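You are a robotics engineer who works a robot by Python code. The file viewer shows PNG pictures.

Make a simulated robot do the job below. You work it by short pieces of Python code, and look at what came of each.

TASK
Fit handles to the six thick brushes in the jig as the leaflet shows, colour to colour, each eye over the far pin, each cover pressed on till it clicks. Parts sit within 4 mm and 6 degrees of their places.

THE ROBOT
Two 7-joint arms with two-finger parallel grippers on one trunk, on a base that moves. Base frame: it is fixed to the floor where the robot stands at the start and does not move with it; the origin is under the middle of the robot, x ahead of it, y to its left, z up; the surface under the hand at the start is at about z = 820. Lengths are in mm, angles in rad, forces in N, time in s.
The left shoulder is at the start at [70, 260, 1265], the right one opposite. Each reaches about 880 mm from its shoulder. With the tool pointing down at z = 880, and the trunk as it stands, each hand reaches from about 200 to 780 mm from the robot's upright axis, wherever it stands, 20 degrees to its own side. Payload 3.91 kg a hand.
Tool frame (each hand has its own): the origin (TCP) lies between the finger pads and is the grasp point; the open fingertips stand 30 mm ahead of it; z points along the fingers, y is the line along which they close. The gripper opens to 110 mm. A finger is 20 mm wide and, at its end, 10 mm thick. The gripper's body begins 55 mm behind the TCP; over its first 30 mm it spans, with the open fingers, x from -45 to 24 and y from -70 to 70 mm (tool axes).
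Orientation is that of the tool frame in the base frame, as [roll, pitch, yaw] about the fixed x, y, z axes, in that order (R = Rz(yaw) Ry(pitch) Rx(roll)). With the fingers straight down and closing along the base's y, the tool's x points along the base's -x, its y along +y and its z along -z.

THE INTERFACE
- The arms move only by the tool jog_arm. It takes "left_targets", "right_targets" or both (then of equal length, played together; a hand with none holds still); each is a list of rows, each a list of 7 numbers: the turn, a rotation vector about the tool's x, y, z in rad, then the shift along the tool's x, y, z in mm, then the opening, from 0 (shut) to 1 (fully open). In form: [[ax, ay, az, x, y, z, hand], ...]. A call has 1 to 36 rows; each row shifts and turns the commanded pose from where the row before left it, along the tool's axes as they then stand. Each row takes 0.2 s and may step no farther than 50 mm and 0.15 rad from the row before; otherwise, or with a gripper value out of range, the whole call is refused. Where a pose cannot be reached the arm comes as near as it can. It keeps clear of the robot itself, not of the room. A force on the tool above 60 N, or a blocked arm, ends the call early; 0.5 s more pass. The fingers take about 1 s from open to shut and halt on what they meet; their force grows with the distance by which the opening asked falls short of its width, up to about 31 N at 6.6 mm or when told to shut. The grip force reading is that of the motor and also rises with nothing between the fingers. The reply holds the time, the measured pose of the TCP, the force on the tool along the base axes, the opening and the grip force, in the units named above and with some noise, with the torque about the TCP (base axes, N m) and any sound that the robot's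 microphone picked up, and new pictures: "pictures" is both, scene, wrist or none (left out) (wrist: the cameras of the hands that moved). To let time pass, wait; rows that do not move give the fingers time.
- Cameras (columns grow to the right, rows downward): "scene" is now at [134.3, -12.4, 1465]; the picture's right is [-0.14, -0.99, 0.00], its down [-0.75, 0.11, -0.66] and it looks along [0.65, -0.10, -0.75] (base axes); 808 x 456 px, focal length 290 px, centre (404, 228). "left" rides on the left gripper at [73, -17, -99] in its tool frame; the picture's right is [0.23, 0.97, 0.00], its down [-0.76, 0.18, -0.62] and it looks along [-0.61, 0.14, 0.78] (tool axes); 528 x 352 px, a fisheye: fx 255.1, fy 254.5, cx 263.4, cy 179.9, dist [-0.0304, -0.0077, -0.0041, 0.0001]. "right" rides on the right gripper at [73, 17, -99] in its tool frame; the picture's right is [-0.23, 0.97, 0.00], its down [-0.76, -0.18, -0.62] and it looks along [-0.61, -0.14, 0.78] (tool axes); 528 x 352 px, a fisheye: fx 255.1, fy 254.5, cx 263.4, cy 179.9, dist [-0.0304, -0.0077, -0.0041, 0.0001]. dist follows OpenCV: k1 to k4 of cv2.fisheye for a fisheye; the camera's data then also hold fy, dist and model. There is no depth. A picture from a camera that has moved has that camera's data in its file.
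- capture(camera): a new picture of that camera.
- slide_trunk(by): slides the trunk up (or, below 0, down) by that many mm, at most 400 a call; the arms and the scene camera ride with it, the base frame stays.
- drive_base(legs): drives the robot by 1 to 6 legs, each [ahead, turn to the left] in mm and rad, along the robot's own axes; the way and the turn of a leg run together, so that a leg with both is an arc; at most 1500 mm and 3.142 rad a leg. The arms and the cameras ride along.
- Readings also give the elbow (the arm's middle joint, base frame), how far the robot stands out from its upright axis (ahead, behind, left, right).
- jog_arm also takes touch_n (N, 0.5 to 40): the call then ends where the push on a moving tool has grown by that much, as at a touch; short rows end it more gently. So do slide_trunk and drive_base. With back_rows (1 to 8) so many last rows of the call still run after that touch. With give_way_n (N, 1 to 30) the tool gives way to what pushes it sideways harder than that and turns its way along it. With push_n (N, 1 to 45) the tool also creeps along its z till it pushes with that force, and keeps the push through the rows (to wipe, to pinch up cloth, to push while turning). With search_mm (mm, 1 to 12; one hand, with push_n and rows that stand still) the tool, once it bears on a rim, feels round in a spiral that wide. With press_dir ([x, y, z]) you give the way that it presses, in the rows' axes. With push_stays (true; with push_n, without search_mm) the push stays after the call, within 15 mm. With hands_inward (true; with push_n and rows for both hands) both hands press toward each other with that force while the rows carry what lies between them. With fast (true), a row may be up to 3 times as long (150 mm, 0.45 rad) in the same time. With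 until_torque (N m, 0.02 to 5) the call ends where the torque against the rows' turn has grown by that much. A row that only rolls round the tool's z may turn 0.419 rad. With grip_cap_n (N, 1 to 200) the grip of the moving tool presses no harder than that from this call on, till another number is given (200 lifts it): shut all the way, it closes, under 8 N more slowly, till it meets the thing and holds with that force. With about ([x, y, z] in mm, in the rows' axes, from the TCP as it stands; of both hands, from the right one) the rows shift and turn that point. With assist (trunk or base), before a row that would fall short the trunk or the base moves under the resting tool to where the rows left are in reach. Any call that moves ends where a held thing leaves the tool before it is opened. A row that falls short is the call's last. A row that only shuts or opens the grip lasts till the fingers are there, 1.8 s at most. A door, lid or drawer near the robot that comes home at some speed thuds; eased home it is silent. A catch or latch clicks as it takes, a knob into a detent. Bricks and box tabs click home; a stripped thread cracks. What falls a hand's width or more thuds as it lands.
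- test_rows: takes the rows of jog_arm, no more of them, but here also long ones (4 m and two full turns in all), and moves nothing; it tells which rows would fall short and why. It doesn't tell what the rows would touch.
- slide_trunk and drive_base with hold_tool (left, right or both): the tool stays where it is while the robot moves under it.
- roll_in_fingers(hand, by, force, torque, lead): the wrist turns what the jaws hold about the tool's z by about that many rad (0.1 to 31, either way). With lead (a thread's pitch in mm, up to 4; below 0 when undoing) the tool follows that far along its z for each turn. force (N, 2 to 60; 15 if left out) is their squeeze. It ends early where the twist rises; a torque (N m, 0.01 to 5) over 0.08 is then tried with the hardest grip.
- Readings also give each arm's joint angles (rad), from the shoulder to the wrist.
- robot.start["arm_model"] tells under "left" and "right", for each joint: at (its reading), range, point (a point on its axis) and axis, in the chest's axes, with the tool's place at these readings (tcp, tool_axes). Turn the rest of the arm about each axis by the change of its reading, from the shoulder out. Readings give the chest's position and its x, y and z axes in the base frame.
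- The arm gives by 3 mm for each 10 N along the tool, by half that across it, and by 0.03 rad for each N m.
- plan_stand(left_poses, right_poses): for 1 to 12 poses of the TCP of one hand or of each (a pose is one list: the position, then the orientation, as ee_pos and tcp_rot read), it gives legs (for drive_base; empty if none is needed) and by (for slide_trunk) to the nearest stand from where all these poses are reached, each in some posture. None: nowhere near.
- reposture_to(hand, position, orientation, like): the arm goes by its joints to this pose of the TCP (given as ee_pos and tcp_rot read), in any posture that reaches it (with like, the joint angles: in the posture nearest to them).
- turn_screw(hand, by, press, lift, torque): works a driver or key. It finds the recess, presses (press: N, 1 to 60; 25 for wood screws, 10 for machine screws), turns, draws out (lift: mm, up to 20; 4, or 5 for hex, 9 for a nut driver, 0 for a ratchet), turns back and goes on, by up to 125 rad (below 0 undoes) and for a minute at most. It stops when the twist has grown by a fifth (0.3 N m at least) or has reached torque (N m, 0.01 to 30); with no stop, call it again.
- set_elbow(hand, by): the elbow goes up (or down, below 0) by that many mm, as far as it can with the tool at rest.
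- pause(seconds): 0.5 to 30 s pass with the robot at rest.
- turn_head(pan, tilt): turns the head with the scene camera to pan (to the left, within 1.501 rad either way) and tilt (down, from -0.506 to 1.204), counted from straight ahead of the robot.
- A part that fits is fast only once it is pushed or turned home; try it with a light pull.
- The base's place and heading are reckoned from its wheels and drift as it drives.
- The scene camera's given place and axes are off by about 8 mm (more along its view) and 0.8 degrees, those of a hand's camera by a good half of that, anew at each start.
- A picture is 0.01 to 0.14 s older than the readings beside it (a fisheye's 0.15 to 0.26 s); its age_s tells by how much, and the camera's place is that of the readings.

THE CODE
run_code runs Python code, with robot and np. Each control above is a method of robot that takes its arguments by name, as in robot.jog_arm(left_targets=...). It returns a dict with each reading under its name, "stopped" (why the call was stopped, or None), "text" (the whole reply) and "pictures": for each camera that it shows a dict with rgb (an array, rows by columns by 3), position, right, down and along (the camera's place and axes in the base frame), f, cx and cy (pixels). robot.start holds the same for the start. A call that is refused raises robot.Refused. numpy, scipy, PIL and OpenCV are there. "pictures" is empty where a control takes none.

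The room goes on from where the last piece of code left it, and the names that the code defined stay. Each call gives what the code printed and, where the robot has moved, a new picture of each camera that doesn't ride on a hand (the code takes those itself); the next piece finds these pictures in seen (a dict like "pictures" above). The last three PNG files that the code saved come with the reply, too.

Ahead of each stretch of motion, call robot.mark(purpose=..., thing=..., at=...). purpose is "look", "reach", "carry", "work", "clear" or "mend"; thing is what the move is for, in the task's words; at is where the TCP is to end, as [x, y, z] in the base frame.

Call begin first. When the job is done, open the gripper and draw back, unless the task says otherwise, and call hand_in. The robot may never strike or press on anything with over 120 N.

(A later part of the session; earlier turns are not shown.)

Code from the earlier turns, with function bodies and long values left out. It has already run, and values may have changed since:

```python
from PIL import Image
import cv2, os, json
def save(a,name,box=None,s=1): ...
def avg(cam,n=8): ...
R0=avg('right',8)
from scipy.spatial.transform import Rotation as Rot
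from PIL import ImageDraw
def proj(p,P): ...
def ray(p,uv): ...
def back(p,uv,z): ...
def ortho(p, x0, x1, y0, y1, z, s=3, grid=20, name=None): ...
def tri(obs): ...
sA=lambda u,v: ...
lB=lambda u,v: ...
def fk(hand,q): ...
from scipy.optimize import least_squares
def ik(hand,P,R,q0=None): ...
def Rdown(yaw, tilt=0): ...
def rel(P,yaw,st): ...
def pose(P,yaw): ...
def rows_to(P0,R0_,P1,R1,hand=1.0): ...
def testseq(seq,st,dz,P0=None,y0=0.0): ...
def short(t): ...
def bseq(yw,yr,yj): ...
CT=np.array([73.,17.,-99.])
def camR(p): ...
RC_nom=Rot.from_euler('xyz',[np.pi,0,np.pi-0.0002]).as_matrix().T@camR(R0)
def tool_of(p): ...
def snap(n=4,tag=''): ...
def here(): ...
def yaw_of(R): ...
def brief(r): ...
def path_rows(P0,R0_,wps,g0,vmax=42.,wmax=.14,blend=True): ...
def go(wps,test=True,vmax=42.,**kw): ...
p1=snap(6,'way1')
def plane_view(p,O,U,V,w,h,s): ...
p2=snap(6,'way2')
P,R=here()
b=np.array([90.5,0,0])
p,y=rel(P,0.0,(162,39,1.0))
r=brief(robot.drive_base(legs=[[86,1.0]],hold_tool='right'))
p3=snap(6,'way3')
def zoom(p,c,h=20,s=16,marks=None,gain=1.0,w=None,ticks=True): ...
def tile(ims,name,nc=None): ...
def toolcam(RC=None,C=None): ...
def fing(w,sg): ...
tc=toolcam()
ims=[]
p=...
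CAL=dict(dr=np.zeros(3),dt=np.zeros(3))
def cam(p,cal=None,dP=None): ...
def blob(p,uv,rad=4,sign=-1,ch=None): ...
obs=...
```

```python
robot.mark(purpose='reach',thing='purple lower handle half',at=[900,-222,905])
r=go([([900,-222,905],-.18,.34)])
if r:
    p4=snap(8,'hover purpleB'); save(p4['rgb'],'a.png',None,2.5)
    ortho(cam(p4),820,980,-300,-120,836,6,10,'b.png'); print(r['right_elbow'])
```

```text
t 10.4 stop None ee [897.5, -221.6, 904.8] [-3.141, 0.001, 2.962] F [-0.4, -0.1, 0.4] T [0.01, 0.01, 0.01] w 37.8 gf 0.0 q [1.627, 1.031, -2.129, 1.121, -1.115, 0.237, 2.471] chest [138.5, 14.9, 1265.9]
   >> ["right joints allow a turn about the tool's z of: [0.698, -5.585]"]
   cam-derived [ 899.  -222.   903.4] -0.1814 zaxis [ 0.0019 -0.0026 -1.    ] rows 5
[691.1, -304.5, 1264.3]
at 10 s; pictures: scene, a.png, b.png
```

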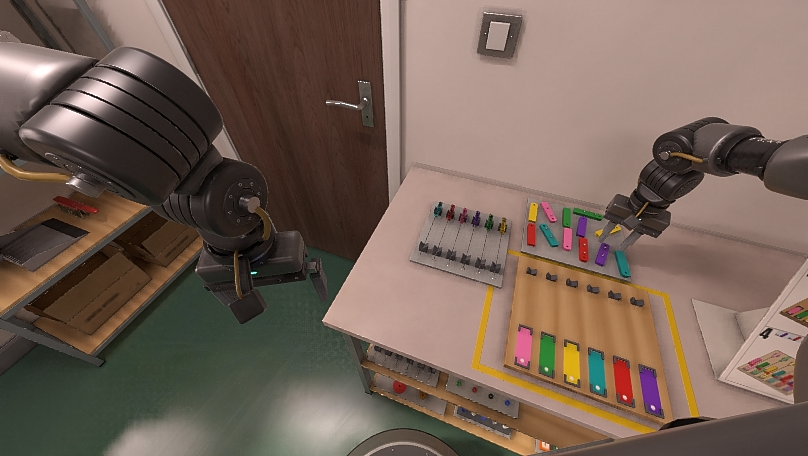

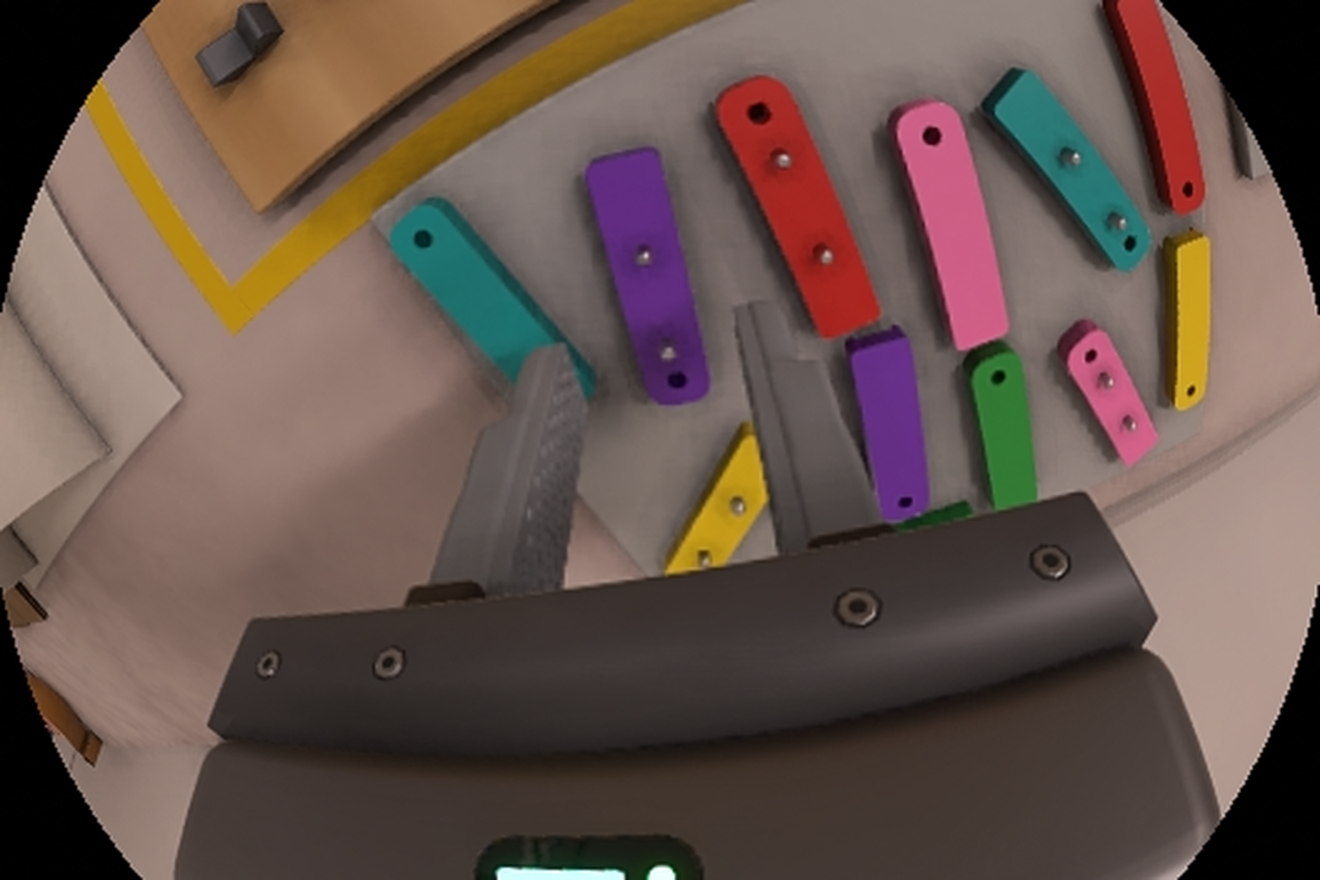

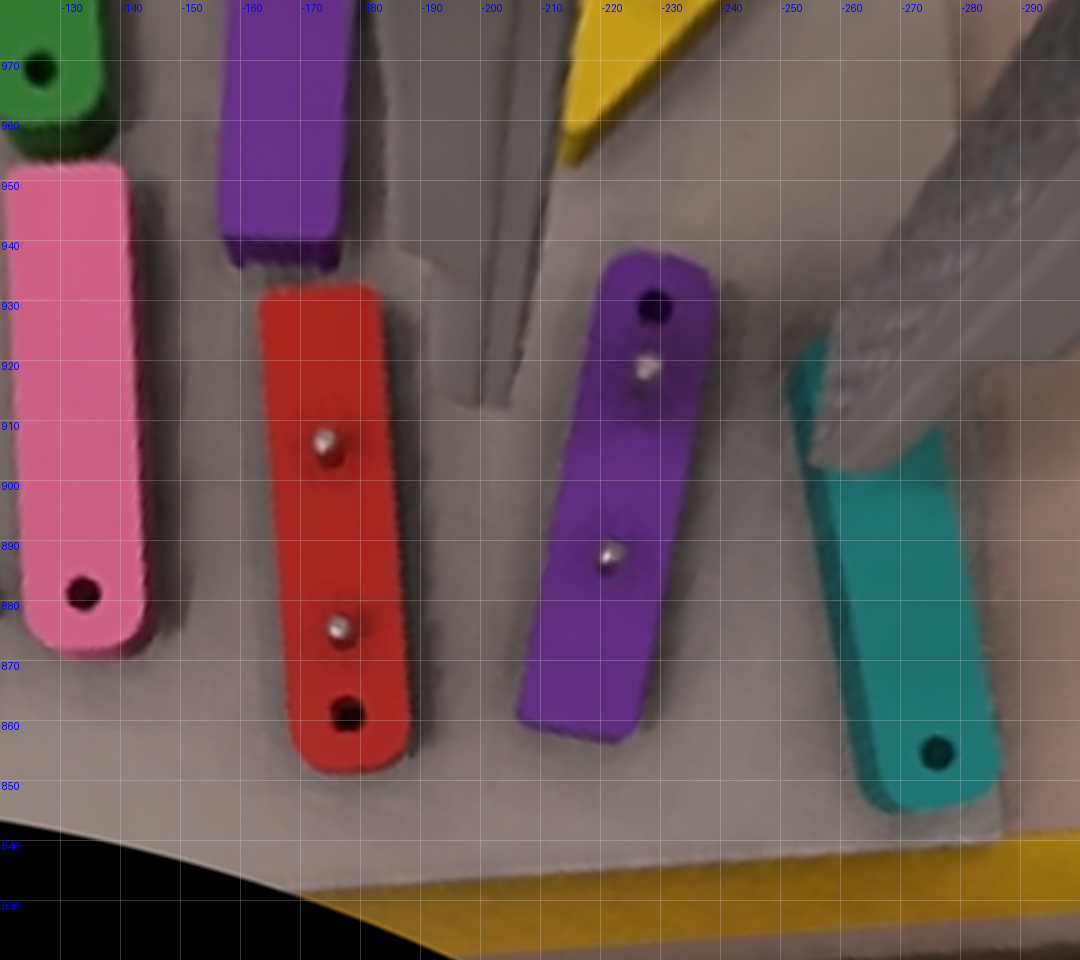

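```python
def patch(c,X,h=8,s=6,yaw=0.):
    n=int(2*h*s); a=(np.arange(n)-(n-1)/2)/s; A,B=np.meshgrid(a,a,indexing='ij')
    W=np.stack([X[0]+A,X[1]+B,np.full_like(A,X[2])],-1); uv=proj(c,W).astype(np.float32)
    return cv2.remap(c['rgb'].astype(np.float32),uv[...,0],uv[...,1],cv2.INTER_CUBIC),A,B
def disc(p,uv,z,rad=2.75,sign=-1,ch=(1,1,1),c=None):
    c=c or cam(p); X=back(c,np.array(uv,float),z)
    for it in range(5):
        im,A,B=patch(c,X); G=sign*(im@np.array(ch,float)); d=np.hypot(A,B)
        bg=np.median(G[(d>rad+1.3)&(d<rad+2.6)]); pk=np.percentile(G[d<rad],75)
        w=np.clip(((G-bg)/(pk-bg)-.3)/.4,0,1)*(d<rad+(2.5 if it<2 else 1.4))
        X=X+[(w*A).sum()/w.sum(),(w*B).sum()/w.sum(),0]
    return proj(c,X),np.sqrt(w.sum()/36/np.pi)
R0.update(id=-1); 
VIEW={'R0':R0,'p1':p1,'p2':p2,'p3':p3,'p4':p4}; GRP={'R0':0,'p1':0,'p2':1,'p3':2,'p4':2}
OBS=[]
def addh(v,d,sc=2.5,z=836,**kw):
    for k,uv in d.items():
        u,rr=disc(VIEW[v],np.array(uv)/sc-.3,z,**kw); OBS.append((v,k,u)); print(v,k,u.round(2),round(rr,2),end=' | ')
    print()
addh('p4',dict(hTealC=(423,239),hPurB=(678,380),hRedB=(759,112),hPinkC=(932,135),hTealB=(1129,244),hRedC=(1187,189),hYelC=(1191,390),hPinkB=(1090,356),hGreenC=(998,377),hPurC=(905,502)))
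addh('p3',dict(hPurB=(667,492),hRedB=(739,373),hTealB=(946,450),hRedC=(999,416),hPinkB=(913,500)))
addh('p2',dict(hPurB=(663,492),hRedB=(734,371),hTealB=(945,449),hRedC=(1001,415),hPinkB=(913,499)))
addh('p1',dict(hTealC=(591,525),hRedB=(760,498)))
addh('R0',dict(hTealC=(305.5,217.5),hRedB=(354.9,210.3)),1)
addh('R0',dict(dPur=(493,115),dRed=(565,94),dTeal=(636,77),dYel=(704,65),dGreen=(767,57),dPink=(823,52)),2,839,rad=3.3,sign=1,ch=(0,1,1))
addh('p1',dict(dPur=(324,15)),2.5,839,rad=3.3,sign=1,ch=(0,1,1))
for k in ('hPurB','hRedB','hTealB','hRedC','hPinkB'):
    print(k,tri([(VIEW[v],u) for v,kk,u in OBS if kk==k and GRP[v]==2]))
tile([zoom(p4,(258,105),16,20,gain=1.5),zoom(p4,(268,142),16,20,gain=1.5),zoom(p4,(352,138),16,20,gain=1.5,),zoom(p4,(447,88),16,20,gain=1.5,)],'a.png',2)
```

```text
p4 hTealC [168.75  95.23] 2.83 | p4 hPurB [270.31 151.56] 2.92 | p4 hRedB [303.18  44.91] 2.89 | p4 hPinkC [372.34  53.96] 2.8 | p4 hTealB [451.58  96.9 ] 2.79 | p4 hRedC [474.75  75.37] 2.81 | p4 hYelC [475.99 155.89] 2.66 | p4 hPinkB [435.88 141.93] 2.7 | p4 hGreenC [398.89 150.47] 2.77 | p4 hPurC [361.7  200.42] 2.78 | 
p3 hPurB [266.5 196.6] 2.75 | p3 hRedB [294.98 149.19] 2.81 | p3 hTealB [378.57 178.04] 2.86 | p3 hRedC [399.19 166.18] 2.85 | p3 hPinkB [364.5  200.88] 2.85 | 
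p2 hPurB [264.8  196.71] 2.87 | p2 hRedB [293.57 148.55] 2.78 | p2 hTealB [378.98 178.01] 2.89 | p2 hRedC [400.13 166.01] 2.78 | p2 hPinkB [364.7  201.17] 2.78 | 
p1 hTealC [236.55 210.02] 2.89 | p1 hRedB [304.06 199.12] 3.5 | 
R0 hTealC [305.21 217.17] 2.82 | R0 hRedB [354.66 210.  ] 2.96 | 
R0 dPur [246.43  57.02] 3.56 | R0 dRed [281.85  46.71] 3.62 | R0 dTeal [317.42  38.33] 3.53 | R0 dYel [351.36  32.11] 3.49 | R0 dGreen [382.88  28.09] 3.55 | R0 dPink [410.94  26.05] 3.49 | 
p1 dPur [129.69   5.87] 3.62 | 
hPurB (array([ 923.25950682, -226.97678258,  844.977143  ]), [array([ 0.2, -0.1]), array([-0.1,  0.1])])
hRedB (array([ 860.19169216, -177.79439247,  840.27515435]), [array([ 0.8, -0.1]), array([-0.4, -0. ])])
hTealB (array([932.52300274, -66.92565484, 837.97244671]), [array([0.7, 0.6]), array([-0.4, -0.4])])
hRedC (array([918.29289696, -34.70200208, 837.8907845 ]), [array([0.6, 0.6]), array([-0.3, -0.4])])
hPinkB (array([972.22467414, -87.39182878, 838.41174027]), [array([0.6, 0.6]), array([-0.3, -0.4])])
at 10 s; pictures: a.png
```

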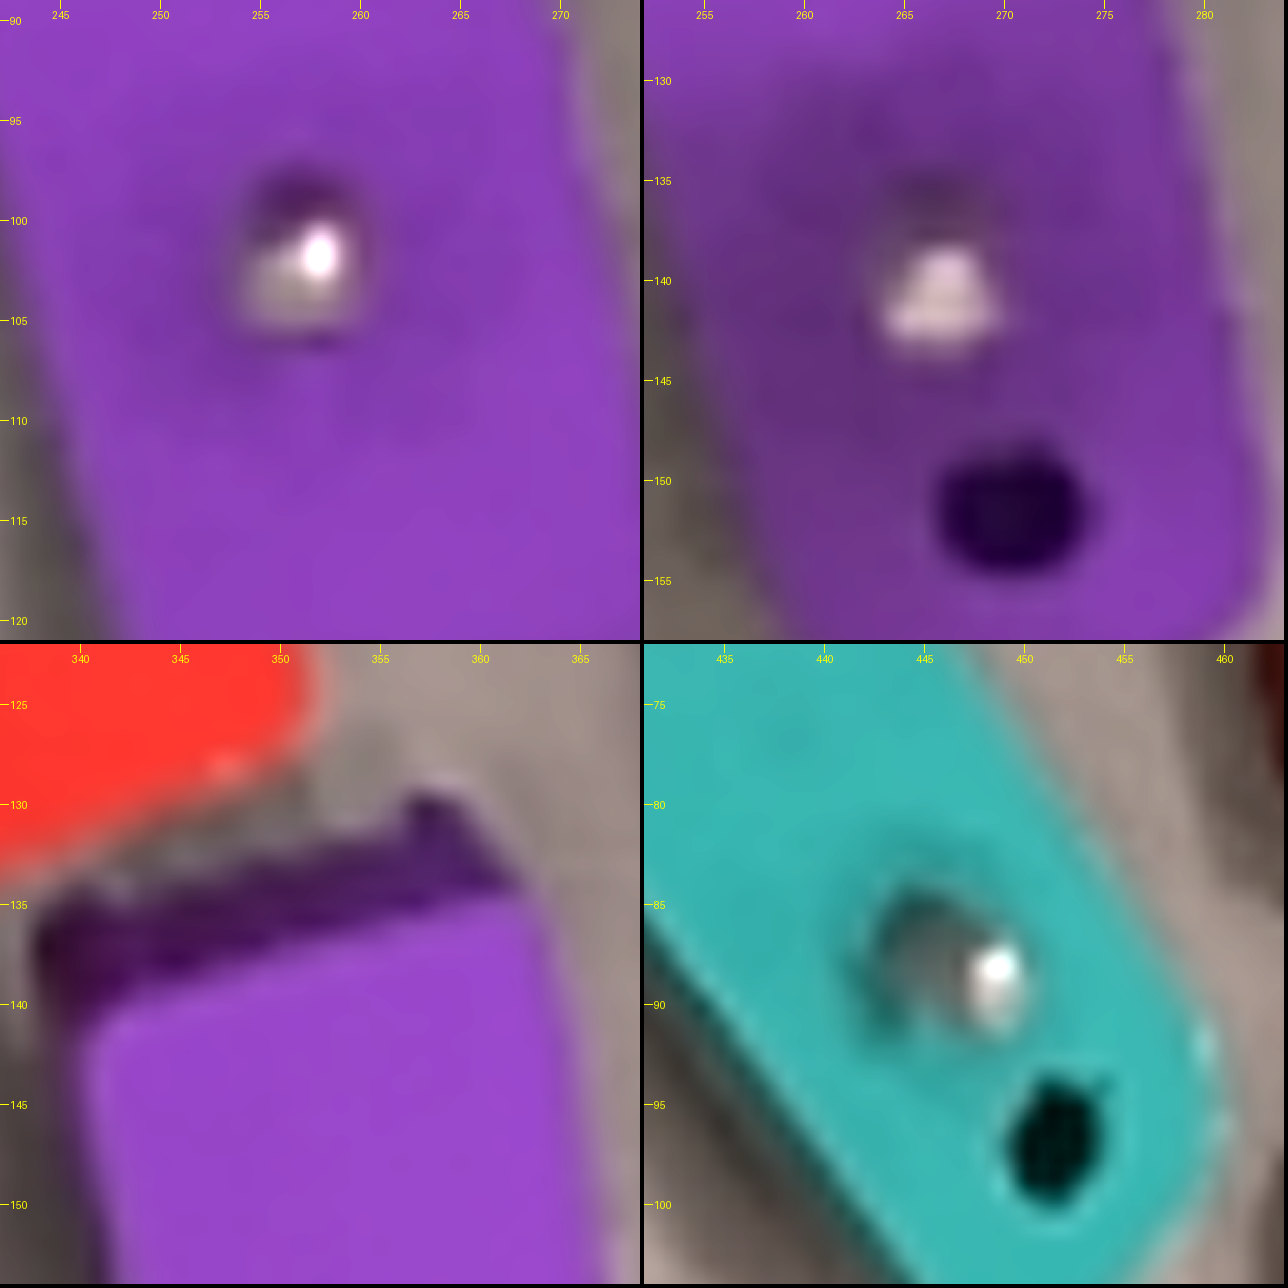

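```python
OBS=[o for o in OBS if not (o[0]=='p1' and o[1]=='hRedB')]
FOBS=[(110.1,-1,10,(172.0,150.0)),(110.1,1,10,(354.3,111.7)),(110.1,-1,-10,(183.3,174.5)),(110.1,1,-10,(355.7,140.3)),(41.9,-1,10,(222.2,137.5)),(41.9,1,10,(296.0,121.7))]
def zclass(k):
    if k[0]=='h' and k[-1] in 'BC': return k[-1]
    if k[0]=='d': return 'J'
    if k[0]=='n': return 'N'
    if k[0]=='c': return 'K'
    return k
def T2(x,y,th,c=(800,-150,0)):
    T=np.eye(4);T[:3,:3]=Rot.from_euler('z',th).as_matrix();T[:3,3]=np.array(c)-T[:3,:3]@np.array(c)+[x,y,0];return T
def BA(ref,sp=.35,sr=.001,verbose=True,extra=None):
    vs=sorted({o[0] for o in OBS}); ks=sorted({o[1] for o in OBS}); zs=sorted({zclass(k) for k in ks}); gs=sorted({GRP[v] for v in vs}-{ref})
    TP={v:tool_of(VIEW[v]) for v in vs}
    X0={}
    for v,k,u in OBS: X0[k]=back(VIEW[v],u,838.)
    sizes=[6,3,3*len(gs),6*len(vs),2*len(ks),len(zs)]; off=np.r_[0,np.cumsum(sizes)]
    x0=np.zeros(off[-1]); x0[off[4]:off[5]]=np.array([X0[k][:2] for k in ks]).ravel(); x0[off[5]:]=838
    byv={v:[(ks.index(k),u) for vv,k,u in OBS if vv==v] for v in vs}; zi=np.array([zs.index(zclass(k)) for k in ks])
    def unpack(x):
        RC=Rot.from_rotvec(x[:3]).as_matrix()@RC_nom; C=CT+x[3:6]
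        G={g:T2(*x[off[2]+3*i:off[2]+3*i+3]) for i,g in enumerate(gs)}; G[ref]=np.eye(4)
        X=np.c_[x[off[4]:off[5]].reshape(-1,2),x[off[5]:][zi]]
        return RC,C,G,X
    def f(x):
        RC,C,G,X=unpack(x); res=[]
        for i,v in enumerate(vs):
            e=x[off[3]+6*i:off[3]+6*i+6]; P,R=TP[v]; T=G[GRP[v]]
            R=Rot.from_rotvec(e[3:]).as_matrix()@T[:3,:3]@R; P=T[:3,:3]@P+T[:3,3]+e[:3]
            c=toolcam(R@RC,P+R@C); idx=[a for a,_ in byv[v]]
            res.append((proj(c,X[idx])-np.array([u for _,u in byv[v]])).ravel()/.15)
        tc=toolcam(RC,C); fo=x[6:9]
        res.append((proj(tc,np.array([[xx*(1+fo[0]/10),sg*(w/2+fo[1]),30+fo[2]] for w,sg,xx,u in FOBS]))-np.array([o[3] for o in FOBS])).ravel()/.4)
        res+= [x[:3]/.006,x[3:6]/3,fo/np.array([.3,.5,.5]),(x[off[2]:off[3]].reshape(-1,3)/[6,6,.015]).ravel(),(x[off[3]:off[4]].reshape(-1,6)/[sp,sp,sp,sr,sr,sr]).ravel()]
        if extra: res.append(extra(dict(zip(ks,X))))
        return np.concatenate(res)
    s=least_squares(f,x0,x_scale='jac',loss='soft_l1',f_scale=2.5); x=s.x; RC,C,G,X=unpack(x)
    sd=np.sqrt(np.diag(np.linalg.pinv(s.jac.T@s.jac)))
    if verbose:
        print('dr',x[:3].round(4),sd[:3].round(4),'dt',x[3:6].round(2),sd[3:6].round(2),'fing',x[6:9].round(2))
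        print('z',{z:(round(x[off[5]+i],2),round(sd[off[5]+i],2)) for i,z in enumerate(zs)})
        print('grp',{g:x[off[2]+3*i:off[2]+3*i+3].round(4) for i,g in enumerate(gs)})
        j=0
        for i,v in enumerate(vs):
            n=2*len(byv[v]); e=x[off[3]+6*i:off[3]+6*i+6]; print(' ',v,'rms px',round(np.sqrt(np.mean(s.fun[j:j+n]**2))*.15,2),'pose err',e[:3].round(2),(e[3:]*1e3).round(1)); j+=n
        print('finger res',(s.fun[j:j+2*len(FOBS)]*.4).round(1))
    return dict(dr=x[:3],dt=x[3:6]),G,dict(zip(ks,X))
cal,G,PT=BA(2)
for k,v in PT.items(): print(k,v.round(2))
```

```text
dr [-0.0029  0.0093  0.0062] [0.0023 0.0024 0.0018] dt [-0.97  0.65 -0.29] [0.51 0.39 0.88] fing [-0.31  0.59  0.01]
z {'B': (np.float64(836.48), np.float64(1.22)), 'C': (np.float64(836.53), np.float64(1.2)), 'J': (np.float64(838.68), np.float64(1.4))}
grp {0: array([ 1.6698, -2.7085, -0.0038]), 1: array([ 4.4954e+00, -8.2420e-01, -3.7000e-03])}
  R0 rms px 0.01 pose err [ 0.17 -0.14  0.08] [-0.2 -0.4 -0. ]
  p1 rms px 0.02 pose err [-0.16  0.13 -0.07] [ 0.2  0.2 -0.3]
  p2 rms px 0.13 pose err [ 0.01 -0.   -2.23] [-0.8  1.3 -0. ]
  p3 rms px 0.11 pose err [-0.19 -0.01  0.71] [ 0.9 -0.6 -0. ]
  p4 rms px 0.02 pose err [0.17 0.02 0.26] [ 0.1 -0.1 -0. ]
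finger res [-0.4  0.2 -0.2 -0.1  0.3 -0.   0.1  0.1  0.3 -0.1  0.  -0. ]
dGreen [ 534.13 -116.4   838.68]
dPink [531.15 -69.21 838.68]
dPur [ 546.67 -304.54  838.68]
dRed [ 543.46 -257.58  838.68]
dTeal [ 540.37 -210.53  838.68]
dYel [ 537.21 -163.66  838.68]
hGreenC [ 967.95 -126.65  836.53]
hPinkB [973.27 -86.62 836.48]
hPinkC [ 881.13 -133.03  836.53]
hPurB [ 927.69 -228.36  836.48]
hPurC [1010.68 -169.51  836.53]
hRedB [ 860.76 -176.88  836.48]
hRedC [919.4  -33.02 836.53]
hTealB [933.42 -65.75 836.48]
hTealC [ 853.64 -274.86  836.53]
hYelC [1011.14  -27.87  836.53]
at 10 s; pictures: none, as the robot has not moved
```

```python
CAL=cal
from scipy.ndimage import map_coordinates, gaussian_filter1d
def outline(L=80.,W=20.,r1=7.,r2=2.5,step=1.5):
    P=[];N=[]
    def seg(a,b,n):
        a,b=np.array(a),np.array(b); k=max(2,int(np.linalg.norm(b-a)/step0))
        for t in (np.arange(k)+.5)/k: P.append(a+(b-a)*t);N.append(n)
    step0=step
    # fixed counts so that sizes can be fitted
    def segk(a,b,n,k):
        a,b=np.array(a),np.array(b)
        for t in (np.arange(k)+.5)/k: P.append(a+(b-a)*t);N.append(n)
    def arc(c,r,a0,k):
        for t in (np.arange(k)+.5)/k:
            a=a0+t*np.pi/2;n=np.array([np.cos(a),np.sin(a)]);P.append(np.array(c)+r*n);N.append(n)
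    l,w=L/2,W/2
    segk((l,-w+r2),(l,w-r2),(1,0),12);arc((l-r2,w-r2),r2,0,2);segk((l-r2,w),(-l+r1,w),(0,1),44);arc((-l+r1,w-r1),r1,np.pi/2,7)
    segk((-l,w-r1),(-l,-w+r1),(-1,0),5);arc((-l+r1,-w+r1),r1,np.pi,7);segk((-l+r1,-w),(l-r2,-w),(0,-1),44);arc((l-r2,-w+r2),r2,1.5*np.pi,2)
    return np.array(P),np.array(N,float)
def place2(U,x,y,yaw,z):
    c,s=np.cos(yaw),np.sin(yaw); U=np.atleast_2d(U)
    return np.c_[x+c*U[:,0]-s*U[:,1],y+s*U[:,0]+c*U[:,1],np.zeros(len(U))+z]
def samp(rgb,uv):
    return np.stack([map_coordinates(rgb[...,k].astype(float),[uv[...,1],uv[...,0]],order=3,mode='nearest') for k in range(3)],-1)
def handmask(w,pad=1.5):
    m=np.zeros((352*4,528*4),np.uint8); tc=toolcam(Rot.from_rotvec(CAL['dr']).as_matrix()@RC_nom,CT+CAL['dt'])
    for sg in (-1,1):
        for (z0,z1,t,xw) in ((30,0,10.5,10),(3,-55,19,11)):
            pts=np.array([[x,sg*(w/2+.5+y),z] for x in np.linspace(-xw,xw,3) for y in (0,t) for z in np.linspace(z0,z1,5)])
            cv2.fillConvexPoly(m,cv2.convexHull((proj(tc,pts)*4+2).astype(np.int32)),1)
    cv2.fillPoly(m,[(np.array([[80,352],[80,290],[99,246],[264,229],[435,194],[470,250],[500,352]])*4).astype(np.int32)],1)
    m=cv2.dilate(m,np.ones((int(pad*8)+1,)*2,np.uint8))[2::4,2::4].astype(bool)
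    yy,xx=np.mgrid[:352,:528]; m|=np.hypot(xx-263.4,yy-179.9)>260; m[:2]=True
    return m
def edges(c,X,Nw,rng,mask,incol=None,tol=.16):
    uv=proj(c,X); n=proj(c,X+Nw*.1)-uv; tn=proj(c,X+np.cross([0,0,1],Nw)*.1)-uv
    tn/=np.linalg.norm(tn,axis=1,keepdims=True); nn=np.c_[tn[:,1],-tn[:,0]]; nn*=np.sign((nn*n).sum(1))[:,None]
    t=np.arange(-rng-2,rng+2.01,.2); S=uv[:,None]+nn[:,None]*t[None,:,None]
    I=sum(samp(c['rgb'],S+tn[:,None]*o) for o in (-.7,0,.7))/3
    g=np.linalg.norm(gaussian_filter1d(I,2,axis=1,order=1),axis=2); out=np.full(len(X),np.nan)
    for i in range(len(X)):
        pk=[j for j in range(9,len(t)-9) if g[i,j]>=g[i,j-1] and g[i,j]>g[i,j+1] and g[i,j]>1.6]
        if incol is not None: pk=[j for j in pk if np.linalg.norm(I[i,j-9]-incol)<tol*2*np.linalg.norm(incol)]
        if not pk: continue
        j=max(pk,key=lambda j:g[i,j]*np.exp(-(t[j]/(rng*1.0))**2))
        u=np.round(S[i,j]).astype(int)
        if not(0<=u[0]<528 and 0<=u[1]<352) or mask[u[1],u[0]]: continue
        d=g[i,j-1]-2*g[i,j]+g[i,j+1]; out[i]=t[j]+.2*.5*(g[i,j-1]-g[i,j+1])/d
    ok=~np.isnan(out); return ok,uv+nn*np.nan_to_num(out)[:,None],nn
DIM=dict(L=80.,W=20.,r1=7.,r2=2.5)
def fitpart(c,x,y,yaw,z,free=(),w=None,rngs=(5,3,1.5,1.2),tilt=None):
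    par=dict(x=x,y=y,yaw=yaw,z=z,pitch=0.,**DIM); names=['x','y','yaw']+list(free); mask=handmask(c['w'] if w is None else w)
    def model(q):
        U,N=outline(q['L'],q['W'],q['r1'],q['r2']); return place2(U,q['x'],q['y'],q['yaw'],q['z']+q['pitch']*U[:,0]),place2(N,0,0,q['yaw'],0)
    for rng in rngs:
        inn=proj(c,place2([[u,v] for u in np.linspace(-34,36,15) for v in (-5.5,5.5)],par['x'],par['y'],par['yaw'],par['z']))
        inn=inn[(inn[:,1]>0)&(inn[:,1]<351)&(inn[:,0]>0)&(inn[:,0]<527)]; inn=inn[~mask[inn[:,1].astype(int),inn[:,0].astype(int)]]
        col=np.median(samp(c['rgb'],inn),0)
        X,Nw=model(par); ok,E,nn=edges(c,X,Nw,rng,mask,col)
        def f(v):
            q=dict(par);q.update(zip(names,v)); return ((proj(c,model(q)[0])-E)*nn).sum(1)[ok]
        s=least_squares(f,[par[n] for n in names],loss='cauchy',f_scale=max(.25,rng/5),x_scale='jac'); par.update(zip(names,s.x))
    par.update(n=int(ok.sum()),rms=float(np.median(np.abs(s.fun))*1.48),E=E[ok],X=model(par)[0]); return par
def pp(q): return {k:round(float(v),4 if k in('yaw','pitch') else 2) for k,v in q.items() if k not in('E','X')}
def showfit(c,qs,name=None,s=7,pad=14,extra=[]):
    uv=np.vstack([proj(c,q['X']) for q in qs]); ce=(uv.max(0)+uv.min(0))/2; hw=(uv.max(0)-uv.min(0))/2+pad
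    im=zoom(c,ce,int(hw[1]),s,[proj(c,np.r_[q['X'],q['X'][:1]]) for q in qs]+[e for q in qs for e in q['E']]+extra,1.3,int(hw[0]))
    if name: Image.fromarray(im).save(name)
    return im
c=cam(p4); qs=[]
def fromhole(h,yaw): return h[0]+31*np.cos(yaw),h[1]+31*np.sin(yaw),yaw
for k,yaw in (('hPurB',np.pi-.18),('hRedB',.07),('hPinkC',.05),('hTealB',-2.56),('hTealC',.19),('hPinkB',.5)):
    q=fitpart(c,*fromhole(PT[k],yaw),836.3,free=('L','W','r1','r2')); qs.append(q)
    print(k,pp(q),'hole u',round(np.hypot(*(back(c,[u for v,kk,u in OBS if v=='p4' and kk==k][0],836.3)[:2]-[q['x'],q['y']])),2))
showfit(c,qs[:3],'a.png',6);
```

```text
hPurB {'x': 896.37, 'y': -222.24, 'yaw': 2.9457, 'z': 836.3, 'pitch': 0.0, 'L': 81.4, 'W': 20.04, 'r1': 7.55, 'r2': 4.33, 'n': 123.0, 'rms': 0.19} hole u 31.66
hRedB {'x': 891.15, 'y': -175.15, 'yaw': 0.0656, 'z': 836.3, 'pitch': 0.0, 'L': 81.27, 'W': 20.15, 'r1': 8.73, 'r2': 4.06, 'n': 123.0, 'rms': 0.14} hole u 30.64
hPinkC {'x': 912.07, 'y': -131.98, 'yaw': 0.035, 'z': 836.3, 'pitch': 0.0, 'L': 80.47, 'W': 20.24, 'r1': 7.26, 'r2': 3.92, 'n': 123.0, 'rms': 0.09} hole u 31.15
hTealB {'x': 906.7, 'y': -82.8, 'yaw': -2.5783, 'z': 836.3, 'pitch': 0.0, 'L': 80.05, 'W': 19.94, 'r1': 7.08, 'r2': 3.42, 'n': 123.0, 'rms': 0.1} hole u 31.41
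hTealC {'x': 881.63, 'y': -269.87, 'yaw': 0.1779, 'z': 836.3, 'pitch': 0.0, 'L': 74.78, 'W': 20.05, 'r1': 6.88, 'r2': 32.55, 'n': 69.0, 'rms': 0.1} hole u 28.61
hPinkB {'x': 1000.63, 'y': -72.75, 'yaw': 0.4722, 'z': 836.3, 'pitch': 0.0, 'L': 80.74, 'W': 20.38, 'r1': 7.93, 'r2': 4.79, 'n': 123.0, 'rms': 0.06} hole u 30.95
at 10 s; pictures: a.png
```

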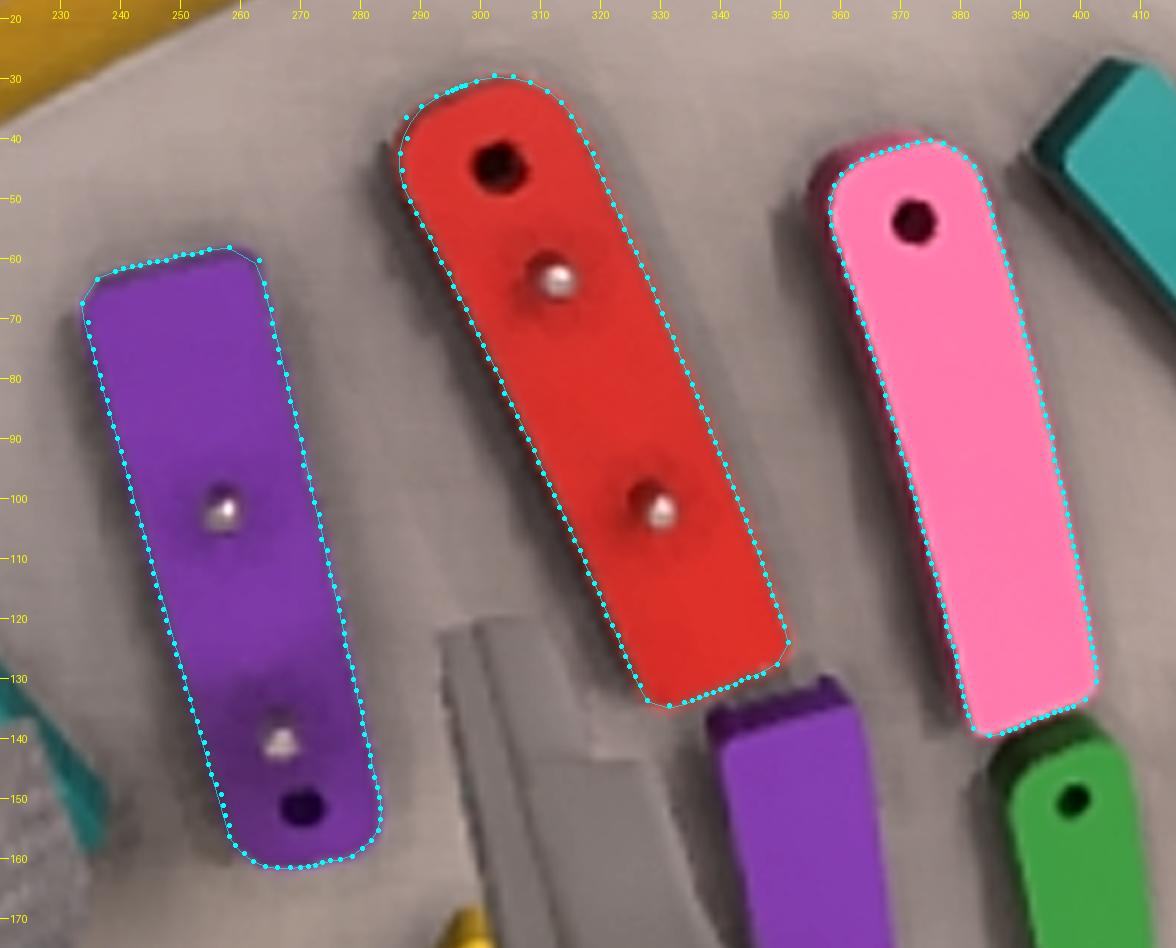

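```python
DIM.update(r1=7.,r2=3.)
ims=[]
for q,ce in ((qs[3],(402,38)),(qs[5],(432,135))):
    U,_=outline(**DIM); mk=[proj(c,place2(np.r_[U,U[:1]],q['x'],q['y'],q['yaw'],836.3-t)) for t in (0,8)]
    ims.append(zoom(c,ce,18,18,mk,1.6))
q=fitpart(c,*fromhole(PT['hPurC'],3.1),836.3);print(pp(q))
for q,ce in ((q,(350,137)),(qs[4],(228,140))):
    mk=[proj(c,place2(np.r_[U,U[:1]],q['x'],q['y'],q['yaw'],836.3-t)) for t in (0,8)]
    ims.append(zoom(c,ce,18,18,mk,1.6))
tile(ims,'a.png',2)
```

```text
{'x': 979.38, 'y': -167.83, 'yaw': 3.0834, 'z': 836.3, 'pitch': 0.0, 'L': 80.0, 'W': 20.0, 'r1': 7.0, 'r2': 3.0, 'n': 62.0, 'rms': 0.18}
at 10 s; pictures: a.png
```

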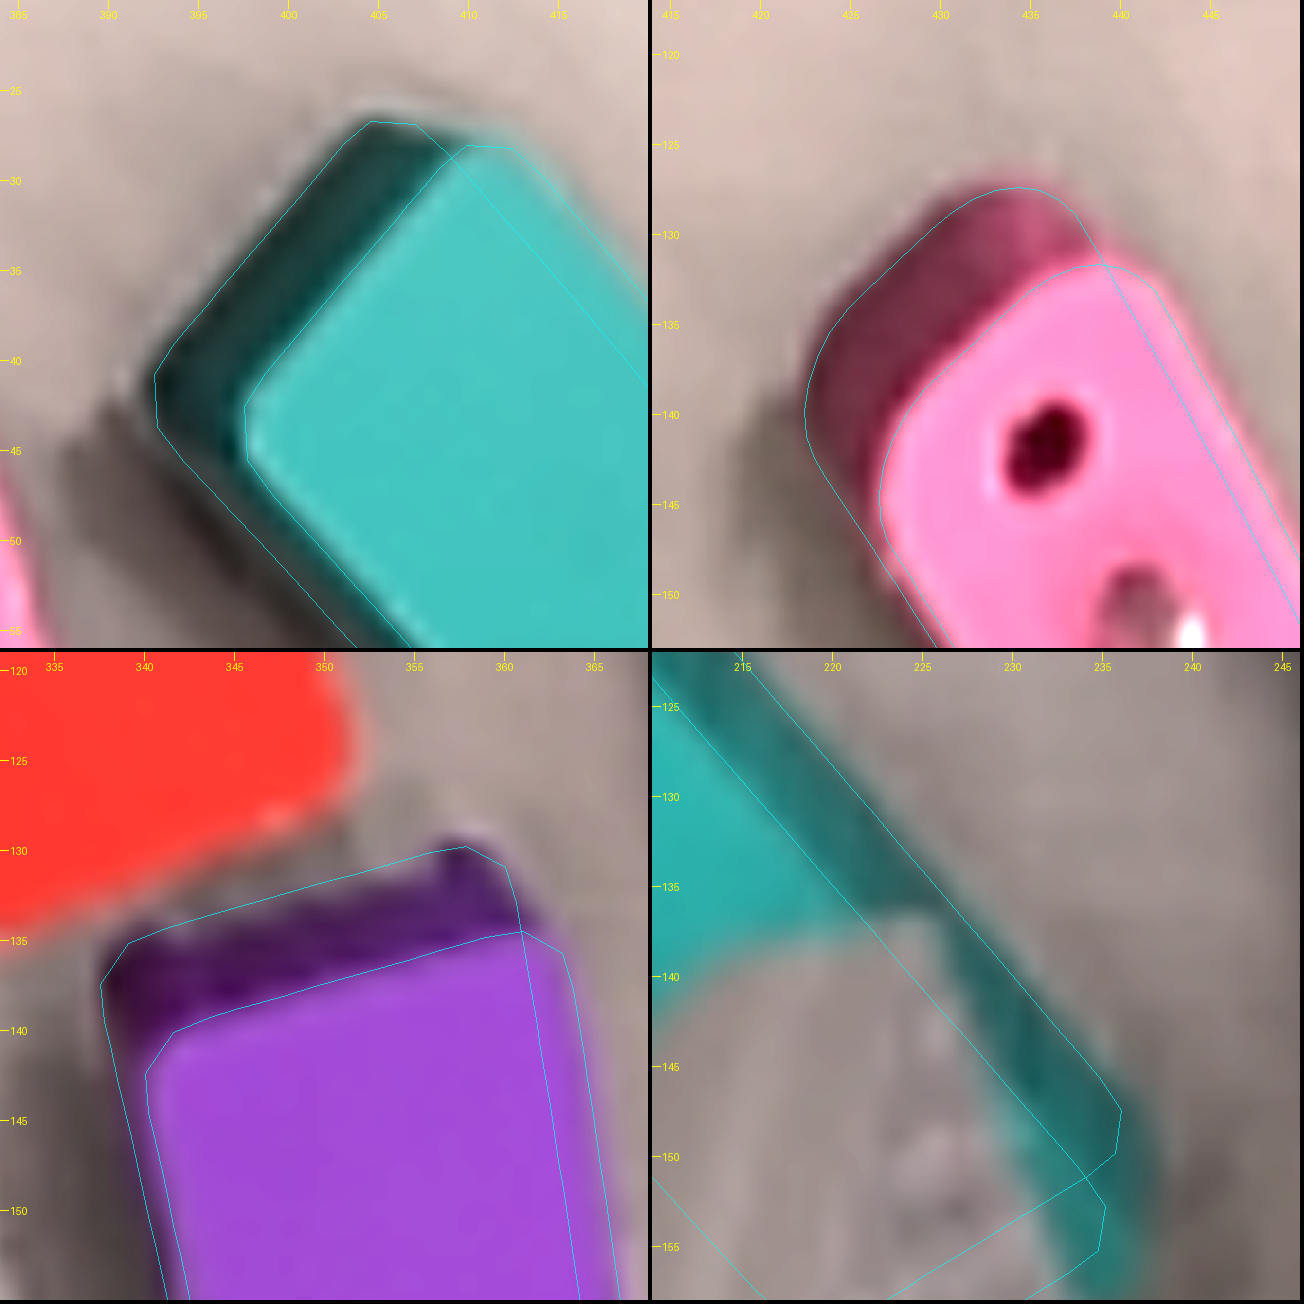

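```python
robot.mark(purpose='reach',thing='purple lower handle half',at=[897,-222.4,860.5])
r=go([([897,-222.4,875],2.9457-np.pi,.29),([897,-222.4,860.5],2.9457-np.pi,.29)],vmax=25)
p5=snap(8,'at purpleB'); c=cam(p5)
q=fitpart(c,897,-222.4,2.9457,836.3,free=('z',)); print(pp(q)); showfit(c,[q],'b.png',7)
save(p5['rgb'],'a.png',None,2.5)
```

```text
t 11.5 stop None ee [895.3, -222.2, 863.0] [3.137, -0.002, 2.948] F [-0.5, -0.2, -0.8] T [-0.01, -0.01, 0.0] w 31.9 gf 0.1 q [1.508, 1.004, -2.107, 1.059, -1.028, 0.25, 2.48] chest [138.6, 15.0, 1265.9]
   >> ["right joints allow a turn about the tool's z of: [0.698, -5.585]"]
   cam-derived [ 896.7 -221.2  862.4] -0.1949 zaxis [-0.0018  0.0071 -1.    ] rows 3
{'x': 894.72, 'y': -220.55, 'yaw': 2.9454, 'z': 839.38, 'pitch': 0.0, 'L': 80.0, 'W': 20.0, 'r1': 7.0, 'r2': 3.0, 'n': 111.0, 'rms': 0.4}
at 12 s; pictures: scene, b.png, a.png
```

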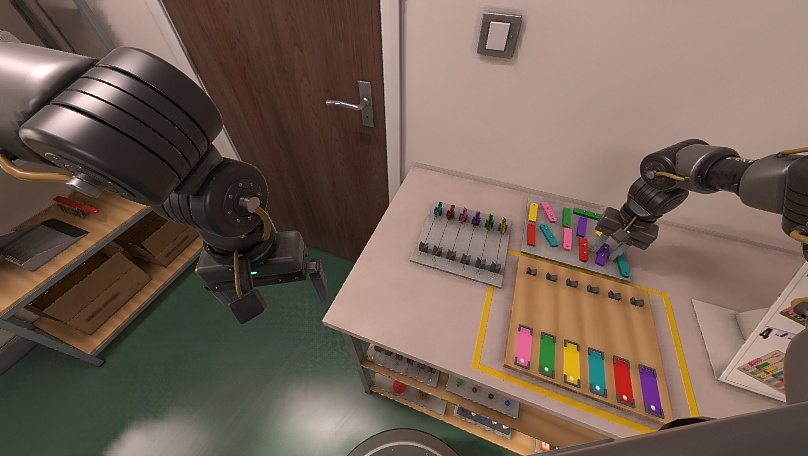

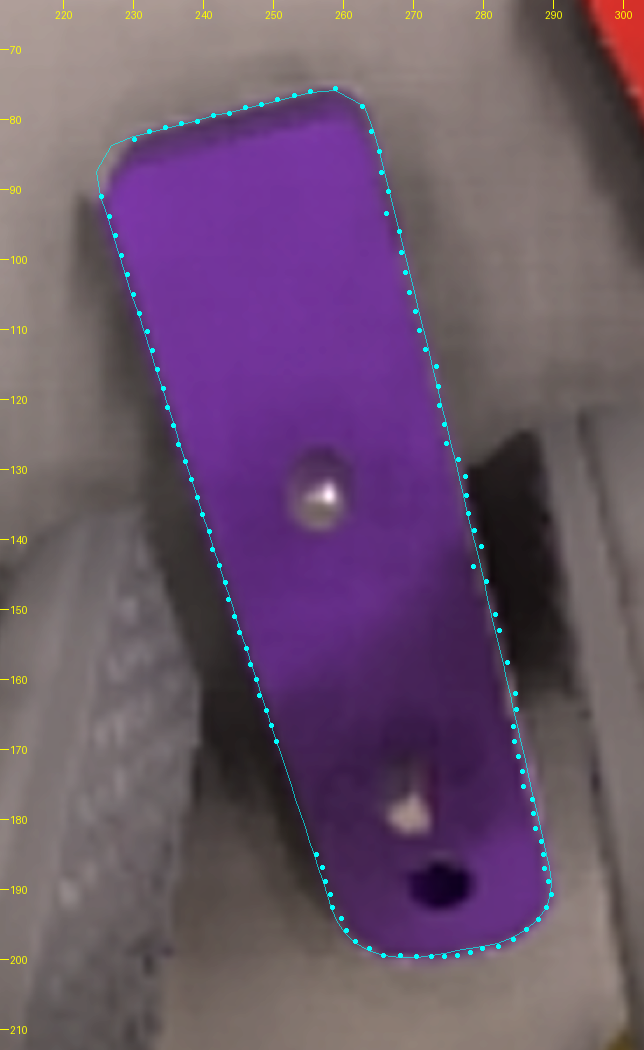

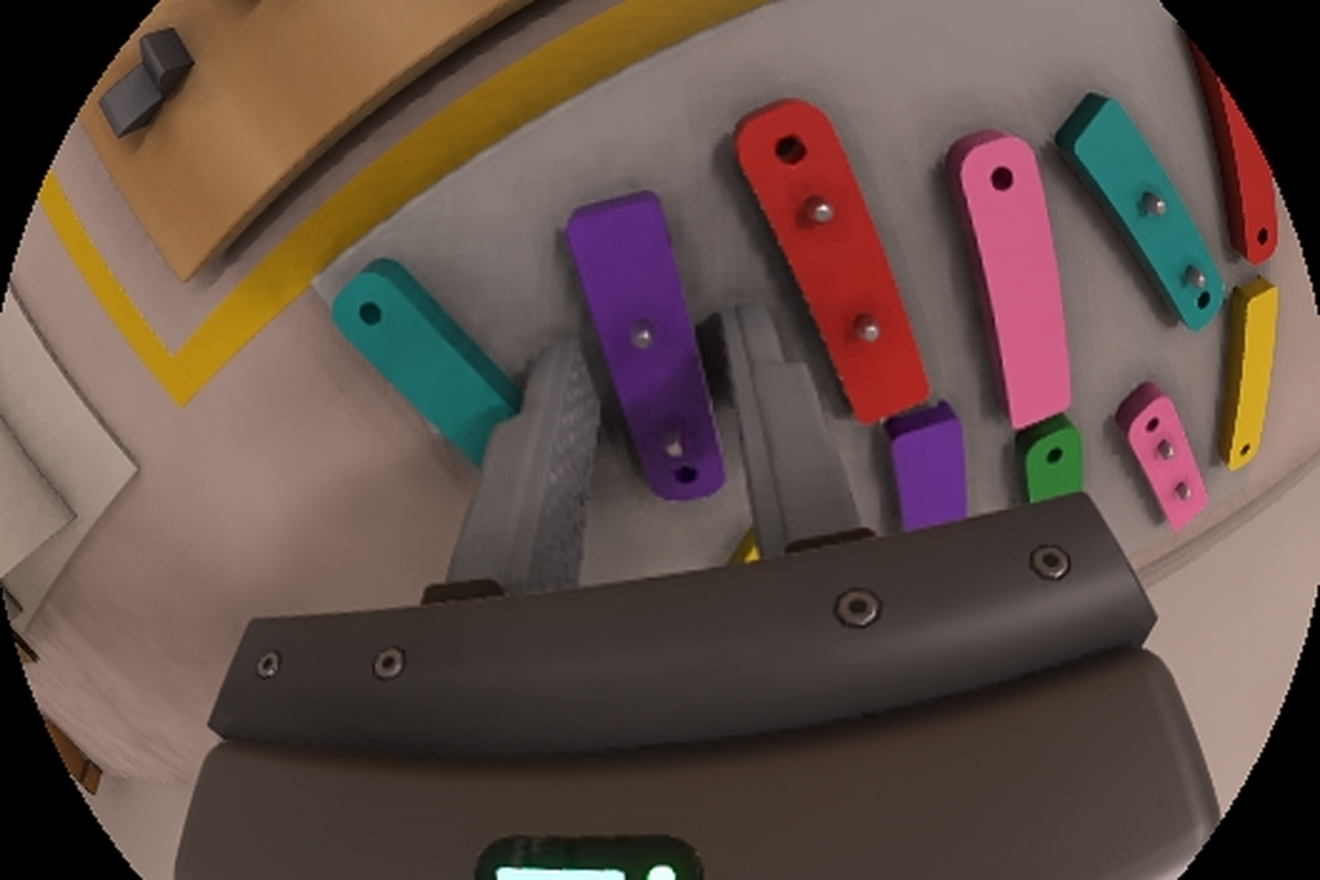

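```python
def autoh(v,keys,**kw):
    c=cam(VIEW[v]); m=handmask(VIEW[v]['w'],3)
    for k in keys:
        uv=proj(c,PT[k]); 
        if not(6<uv[0]<522 and 6<uv[1]<346) or m[int(uv[1]),int(uv[0])]: continue
        kk=dict(rad=3.5,sign=1,ch=(0,1,1)) if k[0]=='d' else {}
        u,rr=disc(VIEW[v],uv,PT[k][2],**kk)
        ok=abs(rr-(3.55 if k[0]=='d' else 2.8))<.35
        print(k,(u-uv).round(1),round(rr,2),'' if ok else 'BAD',end=' | ')
        if ok: OBS.append((v,k,u))
    print()
VIEW['p5']=p5;GRP['p5']=2
autoh('p5',[k for k in PT if k[0]=='h'])
CAL,G,PT=BA(2,sp=.6,sr=.0015)
def fitpart(c,x,y,yaw,z,free=(),w=None,rngs=(4,2,1.2,1.0),cover=False,hole=True,pitch=0.,th=8.):
    par=dict(x=x,y=y,yaw=yaw,z=z,pitch=pitch,th=th,**DIM); names=['x','y','yaw']+list(free); mask=handmask(c['w'] if w is None else w)
    U0,N0=outline(**DIM); rec=np.where((N0[:,0]>.99)&cover,2.7,0); bad=(N0[:,0]>.01)&(np.abs(U0[:,1])>5)&cover
    def model(q):
        U,N=outline(q['L'],q['W'],q['r1'],q['r2']); X=place2(U,q['x'],q['y'],q['yaw'],q['z']+q['pitch']*U[:,0]); B=X.copy(); B[:,2]-=q['th']-rec
        H=place2([[-31,0]],q['x'],q['y'],q['yaw'],q['z']-31*q['pitch'])[0]
        return np.r_[X,B],np.tile(place2(N,0,0,q['yaw'],0),(2,1)),H
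    hu=None
    for rng in rngs:
        X,Nw,H=model(par); n=len(X)//2
        vis=((c['position']-X[:n])*Nw[:n]).sum(1)>0
        if hole:
            hp=proj(c,H); hu=None
            if 6<hp[1]<346 and not handmask(c['w'] if w is None else w,4)[int(hp[1]),int(hp[0])]:
                hu,rr=disc(c,hp,H[2],c=c)
                if not abs(rr-2.8)<.4: hu=None
        ok,E,nn=edges(c,X,Nw,rng,mask)
        wid=np.abs(((proj(c,X[:n])-proj(c,X[n:]))*nn[:n]).sum(1))
        use=np.r_[(~vis)|((wid>2.8)&(rng<=2)),vis&((wid<1.0)|(wid>2.8))&~bad]; ok&=use
        def f(v):
            q=dict(par);q.update(zip(names,v)); X,_,H=model(q); r=((proj(c,X)-E)*nn).sum(1)[ok]
            if hu is not None: r=np.r_[r,np.tile(proj(c,H)-hu,12)]
            return r
        s=least_squares(f,[par[n_] for n_ in names],loss='cauchy',f_scale=max(.25,rng/4),x_scale='jac'); par.update(zip(names,s.x))
    par.update(n=int(ok.sum()),rms=float(np.median(np.abs(s.fun))*1.48),E=E[ok],X=model(par)[0][:n],hole=float(np.linalg.norm(s.fun[-2:])) if hu is not None else -1); return par
def pp(q): return {k:round(float(v),4 if k in('yaw','pitch') else 2) for k,v in q.items() if k not in('E','X','r1','r2','L','W')}
for p in (p4,p5):
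    c=cam(p); qs=[]
    for k,yaw in (('hPurB',np.pi-.19),('hRedB',.07),('hPinkC',.04),('hTealB',-2.578)):
        q=fitpart(c,*fromhole(PT[k],yaw),836.5,free=('z','th'),cover=k[-1]=='C'); qs.append(q); print(k,pp(q))
showfit(c,qs,'a.png',5);
```

```text
hGreenC [1.4 0.3] 2.79  | hPinkB [1.4 0.2] 2.7  | hPinkC [ 2.2 -0.1] 2.85  | hPurB [1.5 0.2] 2.78  | hRedB [ 2.2 -0.6] 2.96  | hRedC [1.6 0.3] 2.92  | hTealB [1.5 0.4] 2.89  | hTealC [ 0.6 -0.5] 2.87  | hYelC [1.1 0.3] 2.83  | 
dr [-0.0028  0.0076  0.0051] [0.0024 0.0028 0.0021] dt [-0.74  0.58 -0.13] [0.54 0.42 0.89] fing [-0.3   0.58  0.  ]
z {'B': (np.float64(837.28), np.float64(1.23)), 'C': (np.float64(837.4), np.float64(1.22)), 'J': (np.float64(838.65), np.float64(1.76))}
grp {0: array([ 1.809 , -2.4331, -0.0036]), 1: array([ 4.8802e+00, -4.8040e-01, -3.7000e-03])}
  R0 rms px 0.01 pose err [ 0.23 -0.17  0.03] [-0.2 -0.3  0. ]
  p1 rms px 0.01 pose err [-0.21  0.15 -0.04] [ 0.2  0.2 -0.4]
  p2 rms px 0.07 pose err [ 0.05 -0.   -2.6 ] [-0.8  1.3 -0. ]
  p3 rms px 0.07 pose err [-0.36  0.13  1.06] [ 1.4 -0.5 -0. ]
  p4 rms px 0.03 pose err [0.13 0.43 0.75] [ 0.6 -0.1 -0.3]
  p5 rms px 0.04 pose err [ 0.16 -0.54 -0.22] [-0.9 -0.1  0.4]
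finger res [-0.4  0.2 -0.2 -0.1  0.2 -0.1  0.   0.2  0.3 -0.1  0.  -0. ]
hPurB {'x': 896.99, 'y': -222.33, 'yaw': 2.9474, 'z': 836.48, 'pitch': 0.0, 'th': -0.99, 'n': 123.0, 'rms': 0.17, 'hole': 0.03}
hRedB {'x': 891.47, 'y': -175.15, 'yaw': 0.0648, 'z': 836.8, 'pitch': 0.0, 'th': 7.32, 'n': 112.0, 'rms': 0.15, 'hole': 0.17}
hPinkC {'x': 911.62, 'y': -132.32, 'yaw': 0.0369, 'z': 837.24, 'pitch': 0.0, 'th': 0.24, 'n': 123.0, 'rms': 0.09, 'hole': 0.04}
hTealB {'x': 906.48, 'y': -83.21, 'yaw': -2.5742, 'z': 836.88, 'pitch': 0.0, 'th': 8.63, 'n': 93.0, 'rms': 0.09, 'hole': 0.17}
hPurB {'x': 897.42, 'y': -221.53, 'yaw': 2.9514, 'z': 836.9, 'pitch': 0.0, 'th': 9.4, 'n': 123.0, 'rms': 0.23, 'hole': 0.08}
hRedB {'x': 891.59, 'y': -174.12, 'yaw': 0.0623, 'z': 837.66, 'pitch': 0.0, 'th': 8.78, 'n': 112.0, 'rms': 0.19, 'hole': 0.31}
hPinkC {'x': 911.66, 'y': -131.26, 'yaw': 0.0363, 'z': 837.98, 'pitch': 0.0, 'th': 8.38, 'n': 166.0, 'rms': 0.18, 'hole': 0.05}
hTealB {'x': 893.65, 'y': -99.11, 'yaw': -2.576, 'z': 852.97, 'pitch': 0.0, 'th': -8.06, 'n': 135.0, 'rms': 0.14, 'hole': 1.81}
at 12 s; pictures: a.png
```

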